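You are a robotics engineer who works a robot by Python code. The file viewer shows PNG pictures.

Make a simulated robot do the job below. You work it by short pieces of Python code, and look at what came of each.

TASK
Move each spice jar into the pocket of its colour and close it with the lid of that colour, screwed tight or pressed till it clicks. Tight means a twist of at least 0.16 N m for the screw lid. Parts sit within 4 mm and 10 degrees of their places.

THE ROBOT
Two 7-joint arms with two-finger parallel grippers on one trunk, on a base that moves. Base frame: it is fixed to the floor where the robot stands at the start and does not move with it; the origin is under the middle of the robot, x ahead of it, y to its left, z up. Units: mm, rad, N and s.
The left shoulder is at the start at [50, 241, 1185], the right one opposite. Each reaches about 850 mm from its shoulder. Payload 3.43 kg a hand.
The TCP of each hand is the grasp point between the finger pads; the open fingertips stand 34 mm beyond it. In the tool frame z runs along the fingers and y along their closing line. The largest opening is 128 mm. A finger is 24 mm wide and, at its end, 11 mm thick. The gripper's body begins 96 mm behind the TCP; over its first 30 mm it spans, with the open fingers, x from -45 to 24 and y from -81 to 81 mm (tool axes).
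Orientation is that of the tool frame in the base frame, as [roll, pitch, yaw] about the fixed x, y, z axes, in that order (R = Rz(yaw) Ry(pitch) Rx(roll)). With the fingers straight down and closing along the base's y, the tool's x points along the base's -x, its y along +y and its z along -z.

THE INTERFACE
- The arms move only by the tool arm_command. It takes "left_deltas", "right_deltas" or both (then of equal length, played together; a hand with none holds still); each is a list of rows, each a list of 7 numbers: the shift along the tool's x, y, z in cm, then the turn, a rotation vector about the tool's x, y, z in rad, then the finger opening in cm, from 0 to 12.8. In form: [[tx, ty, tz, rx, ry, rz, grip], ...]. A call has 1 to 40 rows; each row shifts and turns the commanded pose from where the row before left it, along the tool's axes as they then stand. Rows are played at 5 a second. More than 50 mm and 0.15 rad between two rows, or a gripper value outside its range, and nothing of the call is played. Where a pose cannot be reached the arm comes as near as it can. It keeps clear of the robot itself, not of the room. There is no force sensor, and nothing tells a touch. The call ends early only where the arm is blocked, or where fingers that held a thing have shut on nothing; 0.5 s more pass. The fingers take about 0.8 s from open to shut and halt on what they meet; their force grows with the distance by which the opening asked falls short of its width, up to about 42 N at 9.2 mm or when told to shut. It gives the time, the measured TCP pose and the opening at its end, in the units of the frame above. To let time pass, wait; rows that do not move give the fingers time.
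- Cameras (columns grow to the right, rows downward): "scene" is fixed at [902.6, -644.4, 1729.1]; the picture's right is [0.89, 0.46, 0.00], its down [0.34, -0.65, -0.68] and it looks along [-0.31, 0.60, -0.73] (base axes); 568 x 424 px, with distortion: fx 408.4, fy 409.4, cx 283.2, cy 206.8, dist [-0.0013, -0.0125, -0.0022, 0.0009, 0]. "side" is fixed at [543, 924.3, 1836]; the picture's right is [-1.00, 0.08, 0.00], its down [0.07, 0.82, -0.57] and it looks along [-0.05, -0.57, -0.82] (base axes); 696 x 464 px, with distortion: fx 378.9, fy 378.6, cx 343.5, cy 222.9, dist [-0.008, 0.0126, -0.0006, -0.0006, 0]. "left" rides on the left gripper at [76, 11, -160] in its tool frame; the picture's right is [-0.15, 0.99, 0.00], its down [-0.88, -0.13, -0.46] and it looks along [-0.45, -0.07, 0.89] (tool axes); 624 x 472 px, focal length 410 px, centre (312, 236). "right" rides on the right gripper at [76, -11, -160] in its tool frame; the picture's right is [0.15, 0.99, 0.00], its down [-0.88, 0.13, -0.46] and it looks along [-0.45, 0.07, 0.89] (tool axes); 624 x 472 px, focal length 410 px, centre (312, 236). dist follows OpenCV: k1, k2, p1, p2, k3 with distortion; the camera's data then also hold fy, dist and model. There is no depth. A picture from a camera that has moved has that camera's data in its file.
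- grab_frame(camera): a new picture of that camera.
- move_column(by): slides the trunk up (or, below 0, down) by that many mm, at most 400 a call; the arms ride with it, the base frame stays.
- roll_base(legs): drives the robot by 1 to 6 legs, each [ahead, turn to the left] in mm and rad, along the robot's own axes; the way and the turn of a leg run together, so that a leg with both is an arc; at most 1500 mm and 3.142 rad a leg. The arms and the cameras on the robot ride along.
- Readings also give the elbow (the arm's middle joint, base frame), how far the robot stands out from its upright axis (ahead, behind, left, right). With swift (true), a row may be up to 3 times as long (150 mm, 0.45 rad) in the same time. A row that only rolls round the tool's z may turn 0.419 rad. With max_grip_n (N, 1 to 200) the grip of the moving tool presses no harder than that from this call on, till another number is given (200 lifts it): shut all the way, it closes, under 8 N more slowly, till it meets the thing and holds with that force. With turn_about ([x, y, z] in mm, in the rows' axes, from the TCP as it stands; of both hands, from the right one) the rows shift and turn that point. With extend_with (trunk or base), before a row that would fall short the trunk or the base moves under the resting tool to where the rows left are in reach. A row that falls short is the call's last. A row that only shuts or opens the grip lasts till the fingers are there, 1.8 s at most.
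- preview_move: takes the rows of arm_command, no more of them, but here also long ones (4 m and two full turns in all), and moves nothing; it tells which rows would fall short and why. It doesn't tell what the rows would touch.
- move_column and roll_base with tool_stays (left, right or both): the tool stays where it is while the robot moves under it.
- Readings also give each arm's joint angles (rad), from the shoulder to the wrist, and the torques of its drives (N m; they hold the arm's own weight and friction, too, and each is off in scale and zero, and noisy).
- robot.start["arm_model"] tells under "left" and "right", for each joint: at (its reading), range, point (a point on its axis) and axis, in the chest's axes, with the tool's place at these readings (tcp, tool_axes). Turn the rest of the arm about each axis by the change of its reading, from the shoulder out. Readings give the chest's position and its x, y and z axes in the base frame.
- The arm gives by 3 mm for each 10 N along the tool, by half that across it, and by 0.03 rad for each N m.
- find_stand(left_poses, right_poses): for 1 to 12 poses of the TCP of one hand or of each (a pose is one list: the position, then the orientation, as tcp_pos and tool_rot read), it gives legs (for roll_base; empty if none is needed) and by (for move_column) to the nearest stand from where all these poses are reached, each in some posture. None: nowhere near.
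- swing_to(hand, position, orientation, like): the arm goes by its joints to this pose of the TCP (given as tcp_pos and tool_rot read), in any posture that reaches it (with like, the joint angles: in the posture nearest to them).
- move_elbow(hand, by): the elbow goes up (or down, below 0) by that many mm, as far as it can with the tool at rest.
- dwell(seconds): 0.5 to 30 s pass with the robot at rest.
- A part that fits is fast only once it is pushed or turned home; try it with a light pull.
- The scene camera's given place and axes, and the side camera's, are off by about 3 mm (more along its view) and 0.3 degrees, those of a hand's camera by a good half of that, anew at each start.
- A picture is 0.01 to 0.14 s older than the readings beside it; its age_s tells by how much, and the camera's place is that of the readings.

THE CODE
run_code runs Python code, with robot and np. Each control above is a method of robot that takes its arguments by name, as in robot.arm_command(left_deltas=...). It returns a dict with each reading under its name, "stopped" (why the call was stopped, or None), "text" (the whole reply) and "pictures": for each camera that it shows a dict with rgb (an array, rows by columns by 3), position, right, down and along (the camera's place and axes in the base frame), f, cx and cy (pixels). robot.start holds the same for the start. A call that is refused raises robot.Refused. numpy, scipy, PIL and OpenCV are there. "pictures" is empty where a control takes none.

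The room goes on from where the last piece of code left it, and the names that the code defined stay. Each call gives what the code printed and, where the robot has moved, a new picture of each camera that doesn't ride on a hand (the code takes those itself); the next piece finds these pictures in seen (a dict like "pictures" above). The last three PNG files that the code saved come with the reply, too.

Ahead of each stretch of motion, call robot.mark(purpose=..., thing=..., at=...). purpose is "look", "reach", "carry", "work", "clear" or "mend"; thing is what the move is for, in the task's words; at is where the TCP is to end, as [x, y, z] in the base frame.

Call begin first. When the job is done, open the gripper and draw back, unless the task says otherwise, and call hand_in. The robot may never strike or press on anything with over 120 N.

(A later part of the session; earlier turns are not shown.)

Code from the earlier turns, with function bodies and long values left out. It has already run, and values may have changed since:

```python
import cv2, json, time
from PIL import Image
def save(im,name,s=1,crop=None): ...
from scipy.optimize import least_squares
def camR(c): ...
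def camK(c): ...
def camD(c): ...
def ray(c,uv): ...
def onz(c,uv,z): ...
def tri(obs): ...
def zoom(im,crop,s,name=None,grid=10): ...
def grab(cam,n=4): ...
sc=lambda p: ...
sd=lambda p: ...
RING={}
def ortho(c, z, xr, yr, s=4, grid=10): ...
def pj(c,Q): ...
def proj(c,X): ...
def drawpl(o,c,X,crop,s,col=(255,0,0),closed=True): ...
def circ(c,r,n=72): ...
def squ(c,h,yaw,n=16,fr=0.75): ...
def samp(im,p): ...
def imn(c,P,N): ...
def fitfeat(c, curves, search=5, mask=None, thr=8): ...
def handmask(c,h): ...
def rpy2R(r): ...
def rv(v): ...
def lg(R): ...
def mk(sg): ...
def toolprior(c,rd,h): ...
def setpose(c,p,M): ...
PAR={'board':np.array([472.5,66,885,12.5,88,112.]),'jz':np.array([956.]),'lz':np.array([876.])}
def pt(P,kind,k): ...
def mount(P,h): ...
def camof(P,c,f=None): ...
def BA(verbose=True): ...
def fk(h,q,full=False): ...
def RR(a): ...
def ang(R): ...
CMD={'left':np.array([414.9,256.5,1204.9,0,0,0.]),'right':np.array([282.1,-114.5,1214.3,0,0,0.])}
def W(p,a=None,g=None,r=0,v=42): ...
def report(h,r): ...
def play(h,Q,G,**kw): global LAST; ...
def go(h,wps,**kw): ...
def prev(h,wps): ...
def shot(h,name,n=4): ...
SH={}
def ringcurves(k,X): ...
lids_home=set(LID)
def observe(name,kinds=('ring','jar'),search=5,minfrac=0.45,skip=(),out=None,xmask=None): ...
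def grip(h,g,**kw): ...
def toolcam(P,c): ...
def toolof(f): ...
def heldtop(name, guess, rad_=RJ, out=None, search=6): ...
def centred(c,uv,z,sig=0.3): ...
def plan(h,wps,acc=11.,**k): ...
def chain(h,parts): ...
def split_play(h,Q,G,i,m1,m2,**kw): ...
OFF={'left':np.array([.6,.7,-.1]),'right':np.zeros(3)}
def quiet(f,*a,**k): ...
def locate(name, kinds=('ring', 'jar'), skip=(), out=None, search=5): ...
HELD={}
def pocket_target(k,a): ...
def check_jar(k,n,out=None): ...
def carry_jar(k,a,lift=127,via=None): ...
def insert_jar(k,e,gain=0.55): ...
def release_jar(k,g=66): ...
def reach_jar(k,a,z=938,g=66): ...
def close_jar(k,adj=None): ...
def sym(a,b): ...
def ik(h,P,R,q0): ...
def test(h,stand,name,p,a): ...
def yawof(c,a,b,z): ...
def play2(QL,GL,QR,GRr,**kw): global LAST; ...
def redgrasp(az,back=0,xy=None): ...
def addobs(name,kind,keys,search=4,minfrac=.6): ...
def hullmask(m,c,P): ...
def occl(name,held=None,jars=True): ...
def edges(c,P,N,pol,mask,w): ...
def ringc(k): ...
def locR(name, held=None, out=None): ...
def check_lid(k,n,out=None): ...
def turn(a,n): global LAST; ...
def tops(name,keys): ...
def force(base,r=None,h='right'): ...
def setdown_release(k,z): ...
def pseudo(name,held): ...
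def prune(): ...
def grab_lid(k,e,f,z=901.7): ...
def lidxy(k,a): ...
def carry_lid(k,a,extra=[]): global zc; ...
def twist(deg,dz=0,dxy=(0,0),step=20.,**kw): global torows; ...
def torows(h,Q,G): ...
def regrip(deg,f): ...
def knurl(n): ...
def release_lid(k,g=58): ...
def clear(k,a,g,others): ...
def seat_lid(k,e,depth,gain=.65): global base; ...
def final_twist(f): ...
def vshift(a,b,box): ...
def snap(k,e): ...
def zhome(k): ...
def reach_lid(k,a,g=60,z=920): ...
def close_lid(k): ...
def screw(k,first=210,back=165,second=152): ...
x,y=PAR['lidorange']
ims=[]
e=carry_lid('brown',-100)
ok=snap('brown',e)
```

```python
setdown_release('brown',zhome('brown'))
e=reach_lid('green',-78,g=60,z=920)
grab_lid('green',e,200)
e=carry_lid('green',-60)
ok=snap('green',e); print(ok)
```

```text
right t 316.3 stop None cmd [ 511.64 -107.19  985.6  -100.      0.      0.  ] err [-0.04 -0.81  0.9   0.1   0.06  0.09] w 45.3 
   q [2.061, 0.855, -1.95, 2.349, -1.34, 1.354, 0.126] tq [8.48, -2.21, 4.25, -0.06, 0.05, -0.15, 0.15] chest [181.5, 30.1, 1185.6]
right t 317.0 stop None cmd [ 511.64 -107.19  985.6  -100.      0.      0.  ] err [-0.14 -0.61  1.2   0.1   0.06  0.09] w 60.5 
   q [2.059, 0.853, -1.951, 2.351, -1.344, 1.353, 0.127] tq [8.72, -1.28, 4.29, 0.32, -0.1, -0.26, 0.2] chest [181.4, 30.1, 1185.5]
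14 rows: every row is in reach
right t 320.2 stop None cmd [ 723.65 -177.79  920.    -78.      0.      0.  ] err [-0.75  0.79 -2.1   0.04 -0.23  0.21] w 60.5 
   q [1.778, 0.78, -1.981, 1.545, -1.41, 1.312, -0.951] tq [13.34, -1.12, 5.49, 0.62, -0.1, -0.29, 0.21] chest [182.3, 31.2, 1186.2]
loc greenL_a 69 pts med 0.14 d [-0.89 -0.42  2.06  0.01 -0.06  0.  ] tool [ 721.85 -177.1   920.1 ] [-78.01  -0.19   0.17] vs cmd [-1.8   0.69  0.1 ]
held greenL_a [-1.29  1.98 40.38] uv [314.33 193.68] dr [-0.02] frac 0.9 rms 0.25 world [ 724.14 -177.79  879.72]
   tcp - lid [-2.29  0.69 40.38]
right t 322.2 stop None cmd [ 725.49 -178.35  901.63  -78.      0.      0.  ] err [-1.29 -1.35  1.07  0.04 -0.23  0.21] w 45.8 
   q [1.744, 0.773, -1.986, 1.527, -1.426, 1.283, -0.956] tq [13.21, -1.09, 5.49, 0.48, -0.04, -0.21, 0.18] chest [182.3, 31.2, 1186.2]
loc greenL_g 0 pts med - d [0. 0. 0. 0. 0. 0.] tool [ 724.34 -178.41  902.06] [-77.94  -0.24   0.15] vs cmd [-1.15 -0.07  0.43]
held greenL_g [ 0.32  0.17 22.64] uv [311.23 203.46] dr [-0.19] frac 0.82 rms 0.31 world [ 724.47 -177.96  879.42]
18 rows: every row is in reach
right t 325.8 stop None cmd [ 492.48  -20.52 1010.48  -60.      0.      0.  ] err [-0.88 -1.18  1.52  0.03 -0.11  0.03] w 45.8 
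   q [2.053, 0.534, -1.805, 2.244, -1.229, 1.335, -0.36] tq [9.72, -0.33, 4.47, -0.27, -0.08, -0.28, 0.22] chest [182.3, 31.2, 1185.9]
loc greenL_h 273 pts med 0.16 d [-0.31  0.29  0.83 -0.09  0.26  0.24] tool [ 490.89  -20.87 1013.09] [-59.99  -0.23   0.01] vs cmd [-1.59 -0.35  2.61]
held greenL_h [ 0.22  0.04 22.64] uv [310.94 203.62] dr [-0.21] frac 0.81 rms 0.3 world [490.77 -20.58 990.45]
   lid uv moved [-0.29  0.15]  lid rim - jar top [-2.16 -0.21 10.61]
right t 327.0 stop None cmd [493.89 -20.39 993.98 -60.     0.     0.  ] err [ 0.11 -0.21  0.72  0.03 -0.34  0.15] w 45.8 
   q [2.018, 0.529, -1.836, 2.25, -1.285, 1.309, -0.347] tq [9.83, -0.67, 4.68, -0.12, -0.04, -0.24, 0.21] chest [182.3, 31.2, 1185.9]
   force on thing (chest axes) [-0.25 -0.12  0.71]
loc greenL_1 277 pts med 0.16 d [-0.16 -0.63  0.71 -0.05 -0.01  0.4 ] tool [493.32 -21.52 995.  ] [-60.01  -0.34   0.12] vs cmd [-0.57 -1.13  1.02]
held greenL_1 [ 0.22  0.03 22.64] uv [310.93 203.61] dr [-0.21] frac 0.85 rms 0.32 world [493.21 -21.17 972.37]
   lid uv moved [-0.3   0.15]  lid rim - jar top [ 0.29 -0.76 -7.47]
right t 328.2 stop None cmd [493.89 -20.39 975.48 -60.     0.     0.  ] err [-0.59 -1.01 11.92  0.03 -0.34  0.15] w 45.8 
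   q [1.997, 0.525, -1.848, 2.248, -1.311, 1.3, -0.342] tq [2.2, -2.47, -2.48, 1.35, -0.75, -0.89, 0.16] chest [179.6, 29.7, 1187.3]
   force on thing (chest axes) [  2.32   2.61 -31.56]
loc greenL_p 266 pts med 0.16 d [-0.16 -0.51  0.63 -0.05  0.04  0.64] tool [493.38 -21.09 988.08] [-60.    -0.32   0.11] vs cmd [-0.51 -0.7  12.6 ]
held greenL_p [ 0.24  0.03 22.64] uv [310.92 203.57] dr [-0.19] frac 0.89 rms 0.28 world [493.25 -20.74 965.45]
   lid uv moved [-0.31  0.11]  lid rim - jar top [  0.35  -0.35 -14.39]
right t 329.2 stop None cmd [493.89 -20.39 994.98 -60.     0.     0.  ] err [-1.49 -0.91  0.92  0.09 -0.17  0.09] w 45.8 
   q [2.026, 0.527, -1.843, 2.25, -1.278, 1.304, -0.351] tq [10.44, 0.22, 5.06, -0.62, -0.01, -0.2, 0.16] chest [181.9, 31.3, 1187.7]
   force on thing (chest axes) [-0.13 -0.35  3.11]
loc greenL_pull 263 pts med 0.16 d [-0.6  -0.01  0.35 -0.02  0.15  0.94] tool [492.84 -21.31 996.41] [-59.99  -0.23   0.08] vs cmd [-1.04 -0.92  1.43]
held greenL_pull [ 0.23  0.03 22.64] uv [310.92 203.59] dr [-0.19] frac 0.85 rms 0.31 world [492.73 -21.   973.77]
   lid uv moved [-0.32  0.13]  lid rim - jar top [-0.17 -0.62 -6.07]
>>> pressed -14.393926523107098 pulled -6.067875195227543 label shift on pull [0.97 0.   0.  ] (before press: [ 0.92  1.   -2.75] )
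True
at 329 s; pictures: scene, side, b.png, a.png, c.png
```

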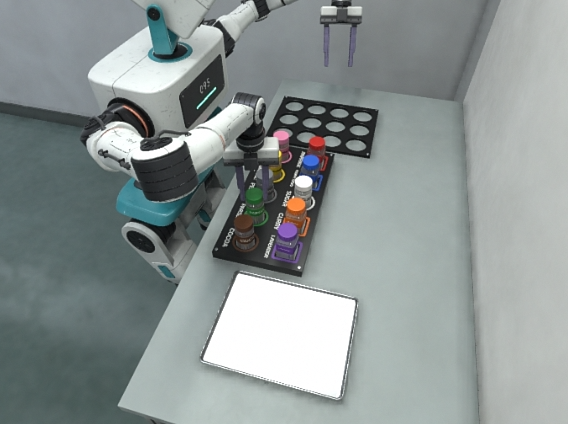

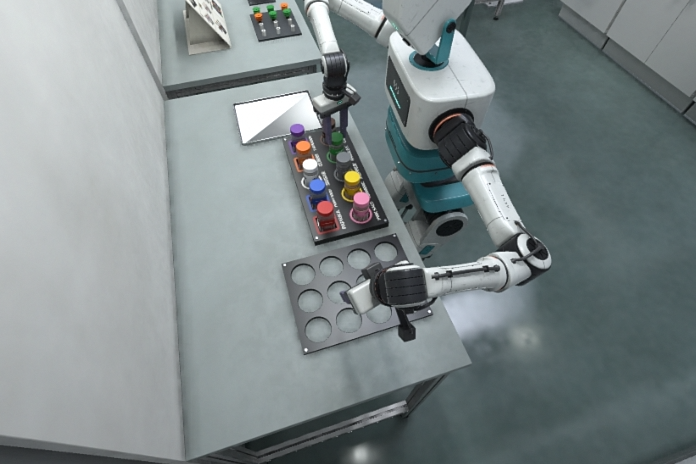

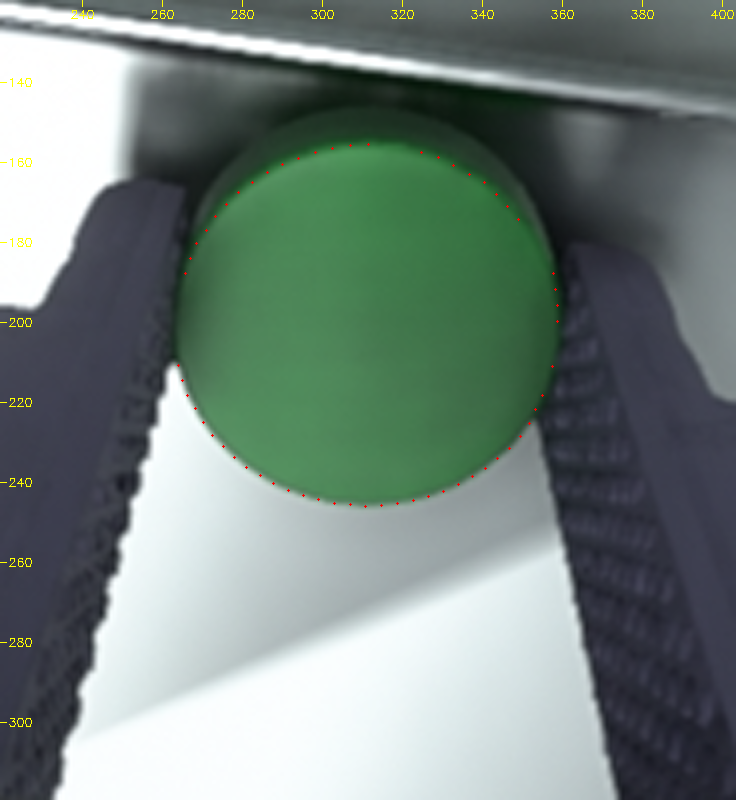

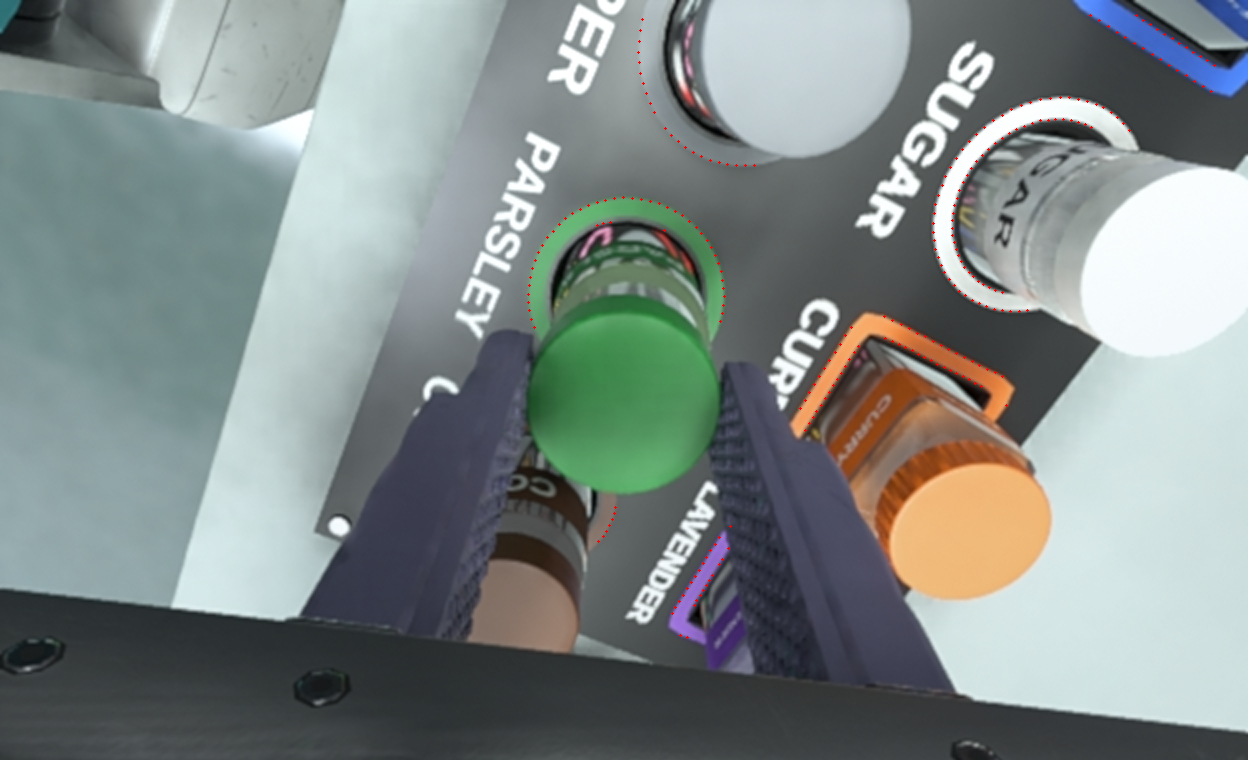

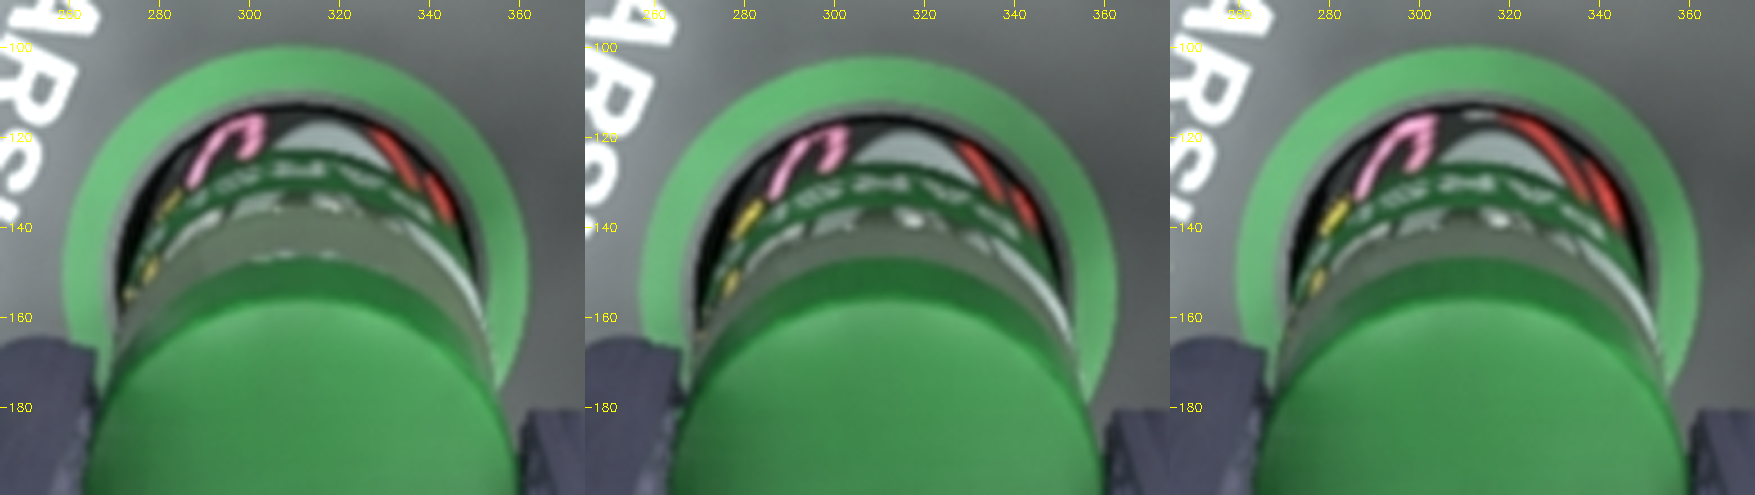

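```python
setdown_release('green',zhome('green'))
shot('right','greenL_r'); locR('greenL_r',HELD['top'])
p=CMD['right'][:3].copy(); wp=[W([p[0],p[1],1050],r=20,v=30),W([495,-25,1170],-60,128)]
assert 'every row' in prev('right',wp)
robot.mark(purpose='clear',thing='green lid',at=[495,-25,1170]); go('right',wp)
shot('right','end'); locR('end',None,'a.png')
for cam in('scene','side'): SH[cam+'3']=grab(cam,8); SH[cam+'3']['cam']=cam
names=list(SH)
for k in RING:
    i0=max(i for i,n in enumerate(names) if n.startswith(k+'L_') and not n.endswith('_r')); X=np.r_[PAR['top'+k],966.]; ob=[];used=[]
    for n in names[i0+1:]:
        if SH[n]['cam']=='left' or (SH[n]['cam']=='right' and 'fr'+n not in PAR): continue
        cc=camof(PAR,SH[n],n); hand='tool' in SH[n]
        if (X-cc['position'])@cc['along']<60: continue
        r=fitfeat(cc,[circ(X,23.3)+(0,)],3 if hand else .5,handmask(SH[n],'right') if hand else None)
        if r and r['frac']>.6 and abs(r['dr'][0])<.6: ob.append((cc,proj(cc,X)[0]+r['s']));used.append(n)
    s=least_squares(lambda Y:np.concatenate([proj(c,Y)[0]-uv for c,uv in ob]+[(Y-X)/30]),X,loss='soft_l1',f_scale=.7)
    print(k,len(ob),'views; off pocket',(s.x-pt(PAR,'ring',k))[:2],'top z',round(s.x[2],1),'+-',round(.6*np.sqrt(np.linalg.inv(s.jac.T@s.jac)[2,2]),1))
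Image.fromarray(np.hstack([zoom(SH['scene3']['rgb'],(208,122,340,280),7,grid=0),zoom(SH['side3']['rgb'],(275,100,395,258),7,grid=0)])).save('b.png')
ims=[]
for k,n in [('red','yellowL_h'),('blue','greyL_h'),('orange','greenL_r'),('purple','brownL_h')]:
    x,y=PAR['top'+k]; o=ortho(camof(PAR,SH[n],n),900,(x-55,x+55),(y-55,y+55),4.4); ims.append(o[:480,:480])
Image.fromarray(np.hstack(ims)).save('c.png')
```

```text
right t 330.1 stop None cmd [493.89 -20.39 987.18 -60.     0.     0.  ] err [-0.19  0.49  0.82 -0.02 -0.23  0.15] w 45.8 
   q [2.011, 0.524, -1.857, 2.253, -1.304, 1.29, -0.342] tq [10.91, 0.07, 5.25, -0.24, 0.05, -0.15, 0.15] chest [181.9, 31.3, 1187.8]
right t 330.6 stop None cmd [493.89 -20.39 987.18 -60.     0.     0.  ] err [-0.29  0.59  1.22 -0.02 -0.23  0.15] w 60.0 
   q [2.011, 0.524, -1.857, 2.253, -1.304, 1.292, -0.342] tq [10.25, 0.17, 4.52, -0.14, -0.04, -0.2, 0.17] chest [181.7, 31.3, 1187.8]
loc greenL_r 278 pts med 0.12 d [-0.06 -0.97 -0.02  0.01  0.13  0.01] tool [493.05 -21.11 988.63] [-60.03  -0.25   0.1 ] vs cmd [-0.84 -0.72  1.45]
9 rows: every row is in reach
right t 332.9 stop None cmd [ 495.  -25. 1170.  -60.    0.    0.] err [-0.7   0.8   0.    0.15 -0.17 -0.03] w 128.1 
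   q [2.288, 0.548, -1.58, 1.984, -0.862, 1.653, -0.515] tq [8.54, -0.89, 3.94, -2.08, -0.11, -0.25, 0.22] chest [181.4, 30.0, 1187.7]
loc end 366 pts med 0.2 d [ 0.05 -0.06  0.32 -0.06 -0.11  1.79] tool [ 493.98  -24.16 1170.17] [-60.03  -0.14  -0.02] vs cmd [-1.02  0.84  0.17]
pink 16 views; off pocket [1.   0.38] top z 966.3 +- 0.2
yellow 5 views; off pocket [1.02 0.4 ] top z 966.1 +- 2.2
grey 3 views; off pocket [1.41 0.23] top z 966.5 +- 1.5
green 2 views; off pocket [0.25 0.88] top z 967.1 +- 2.8
brown 3 views; off pocket [-0.32 -0.8 ] top z 965.9 +- 1.4
red 10 views; off pocket [-0.15 -0.01] top z 966.2 +- 0.2
blue 9 views; off pocket [0.21 0.11] top z 965.9 +- 0.4
white 8 views; off pocket [-0.13 -1.27] top z 966.1 +- 0.3
orange 9 views; off pocket [-0.14  0.1 ] top z 966.3 +- 0.3
purple 12 views; off pocket [0.28 0.03] top z 965.7 +- 0.3
at 333 s; pictures: scene, side, a.png, b.png, c.png
```

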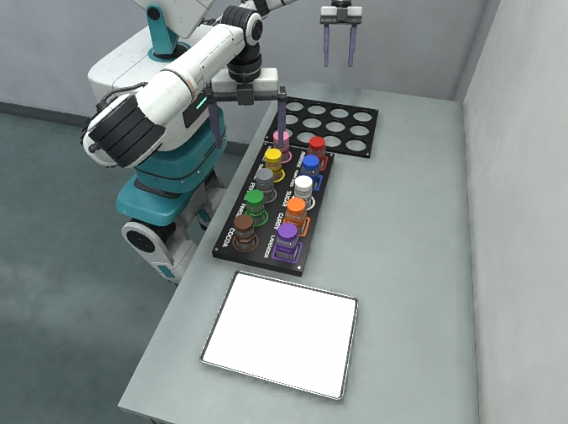

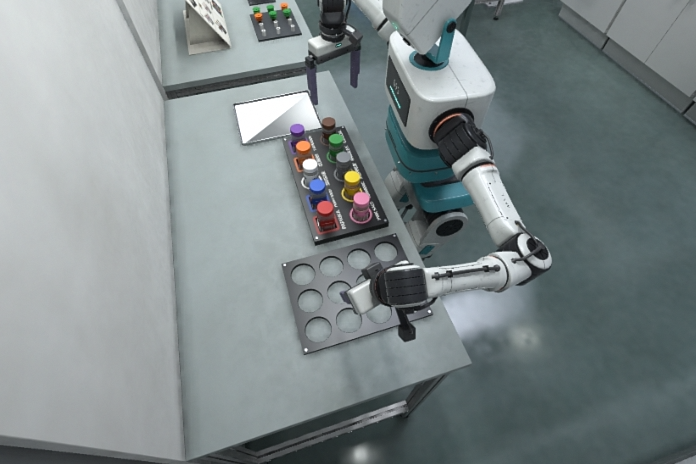

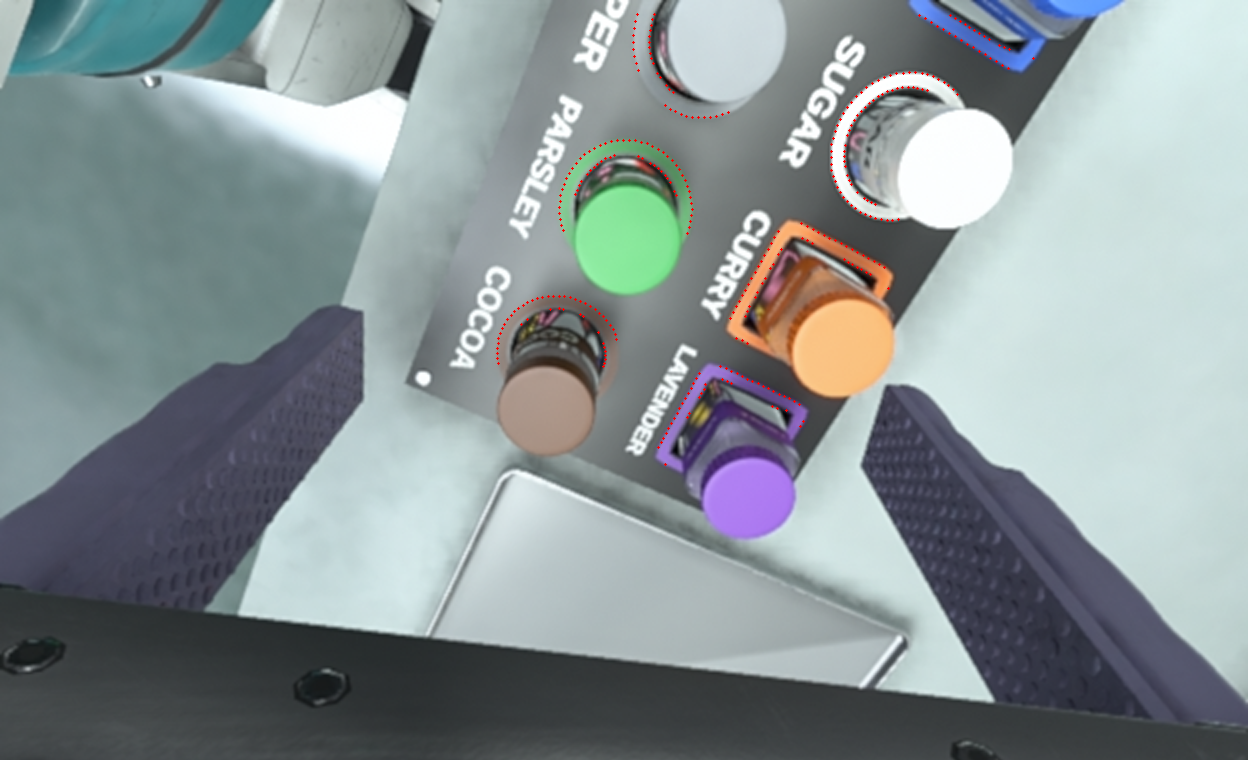

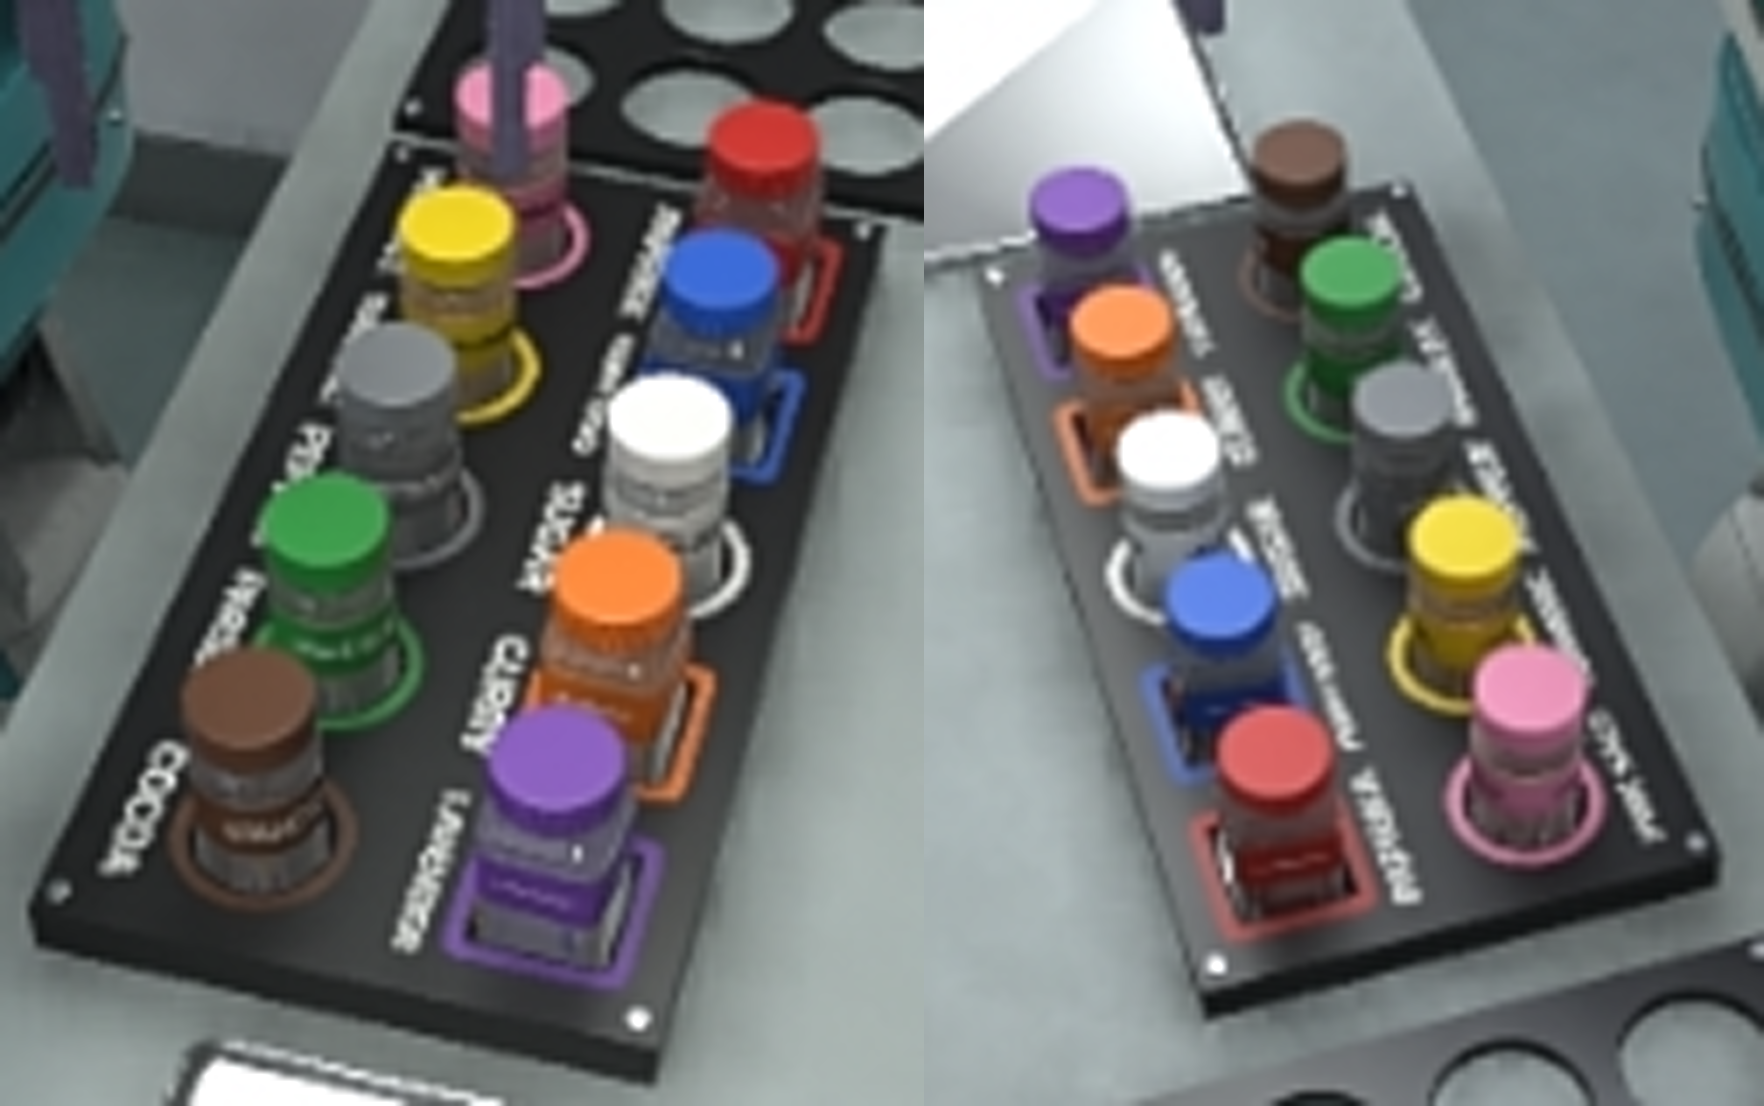

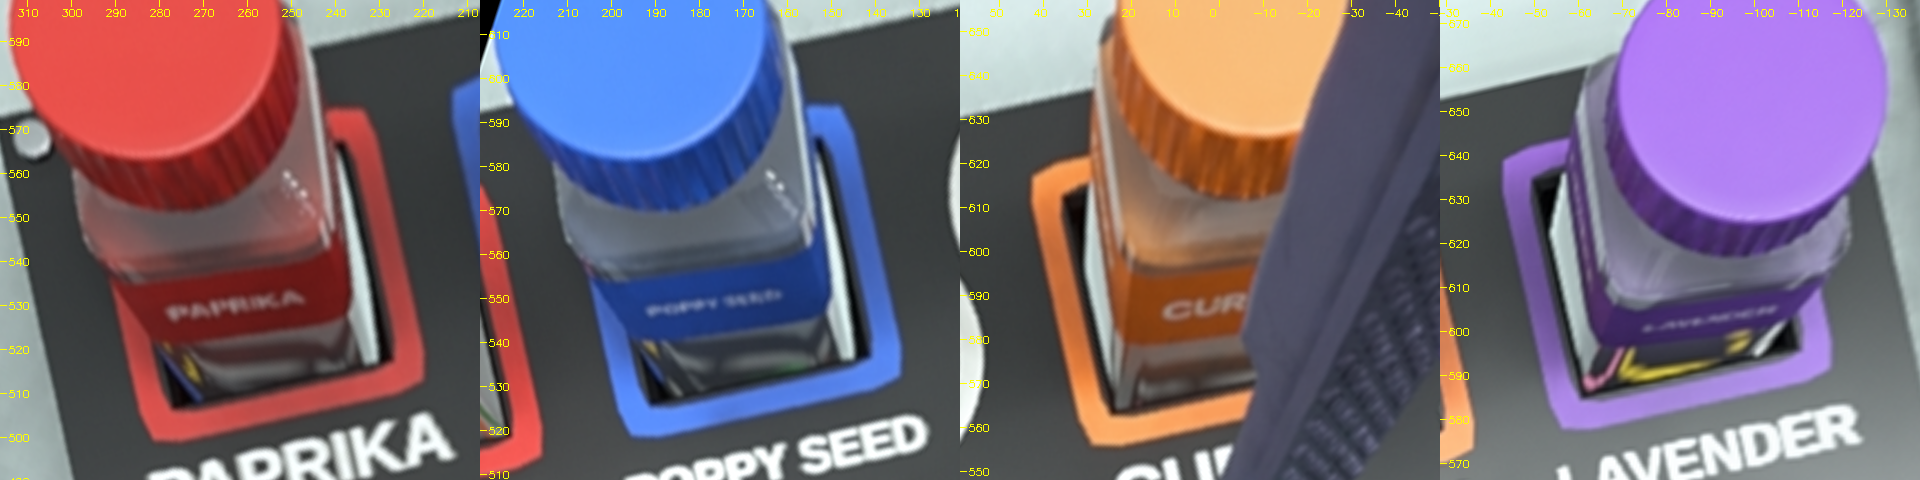

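Request:
hand_in()

```text
Handed in.
```

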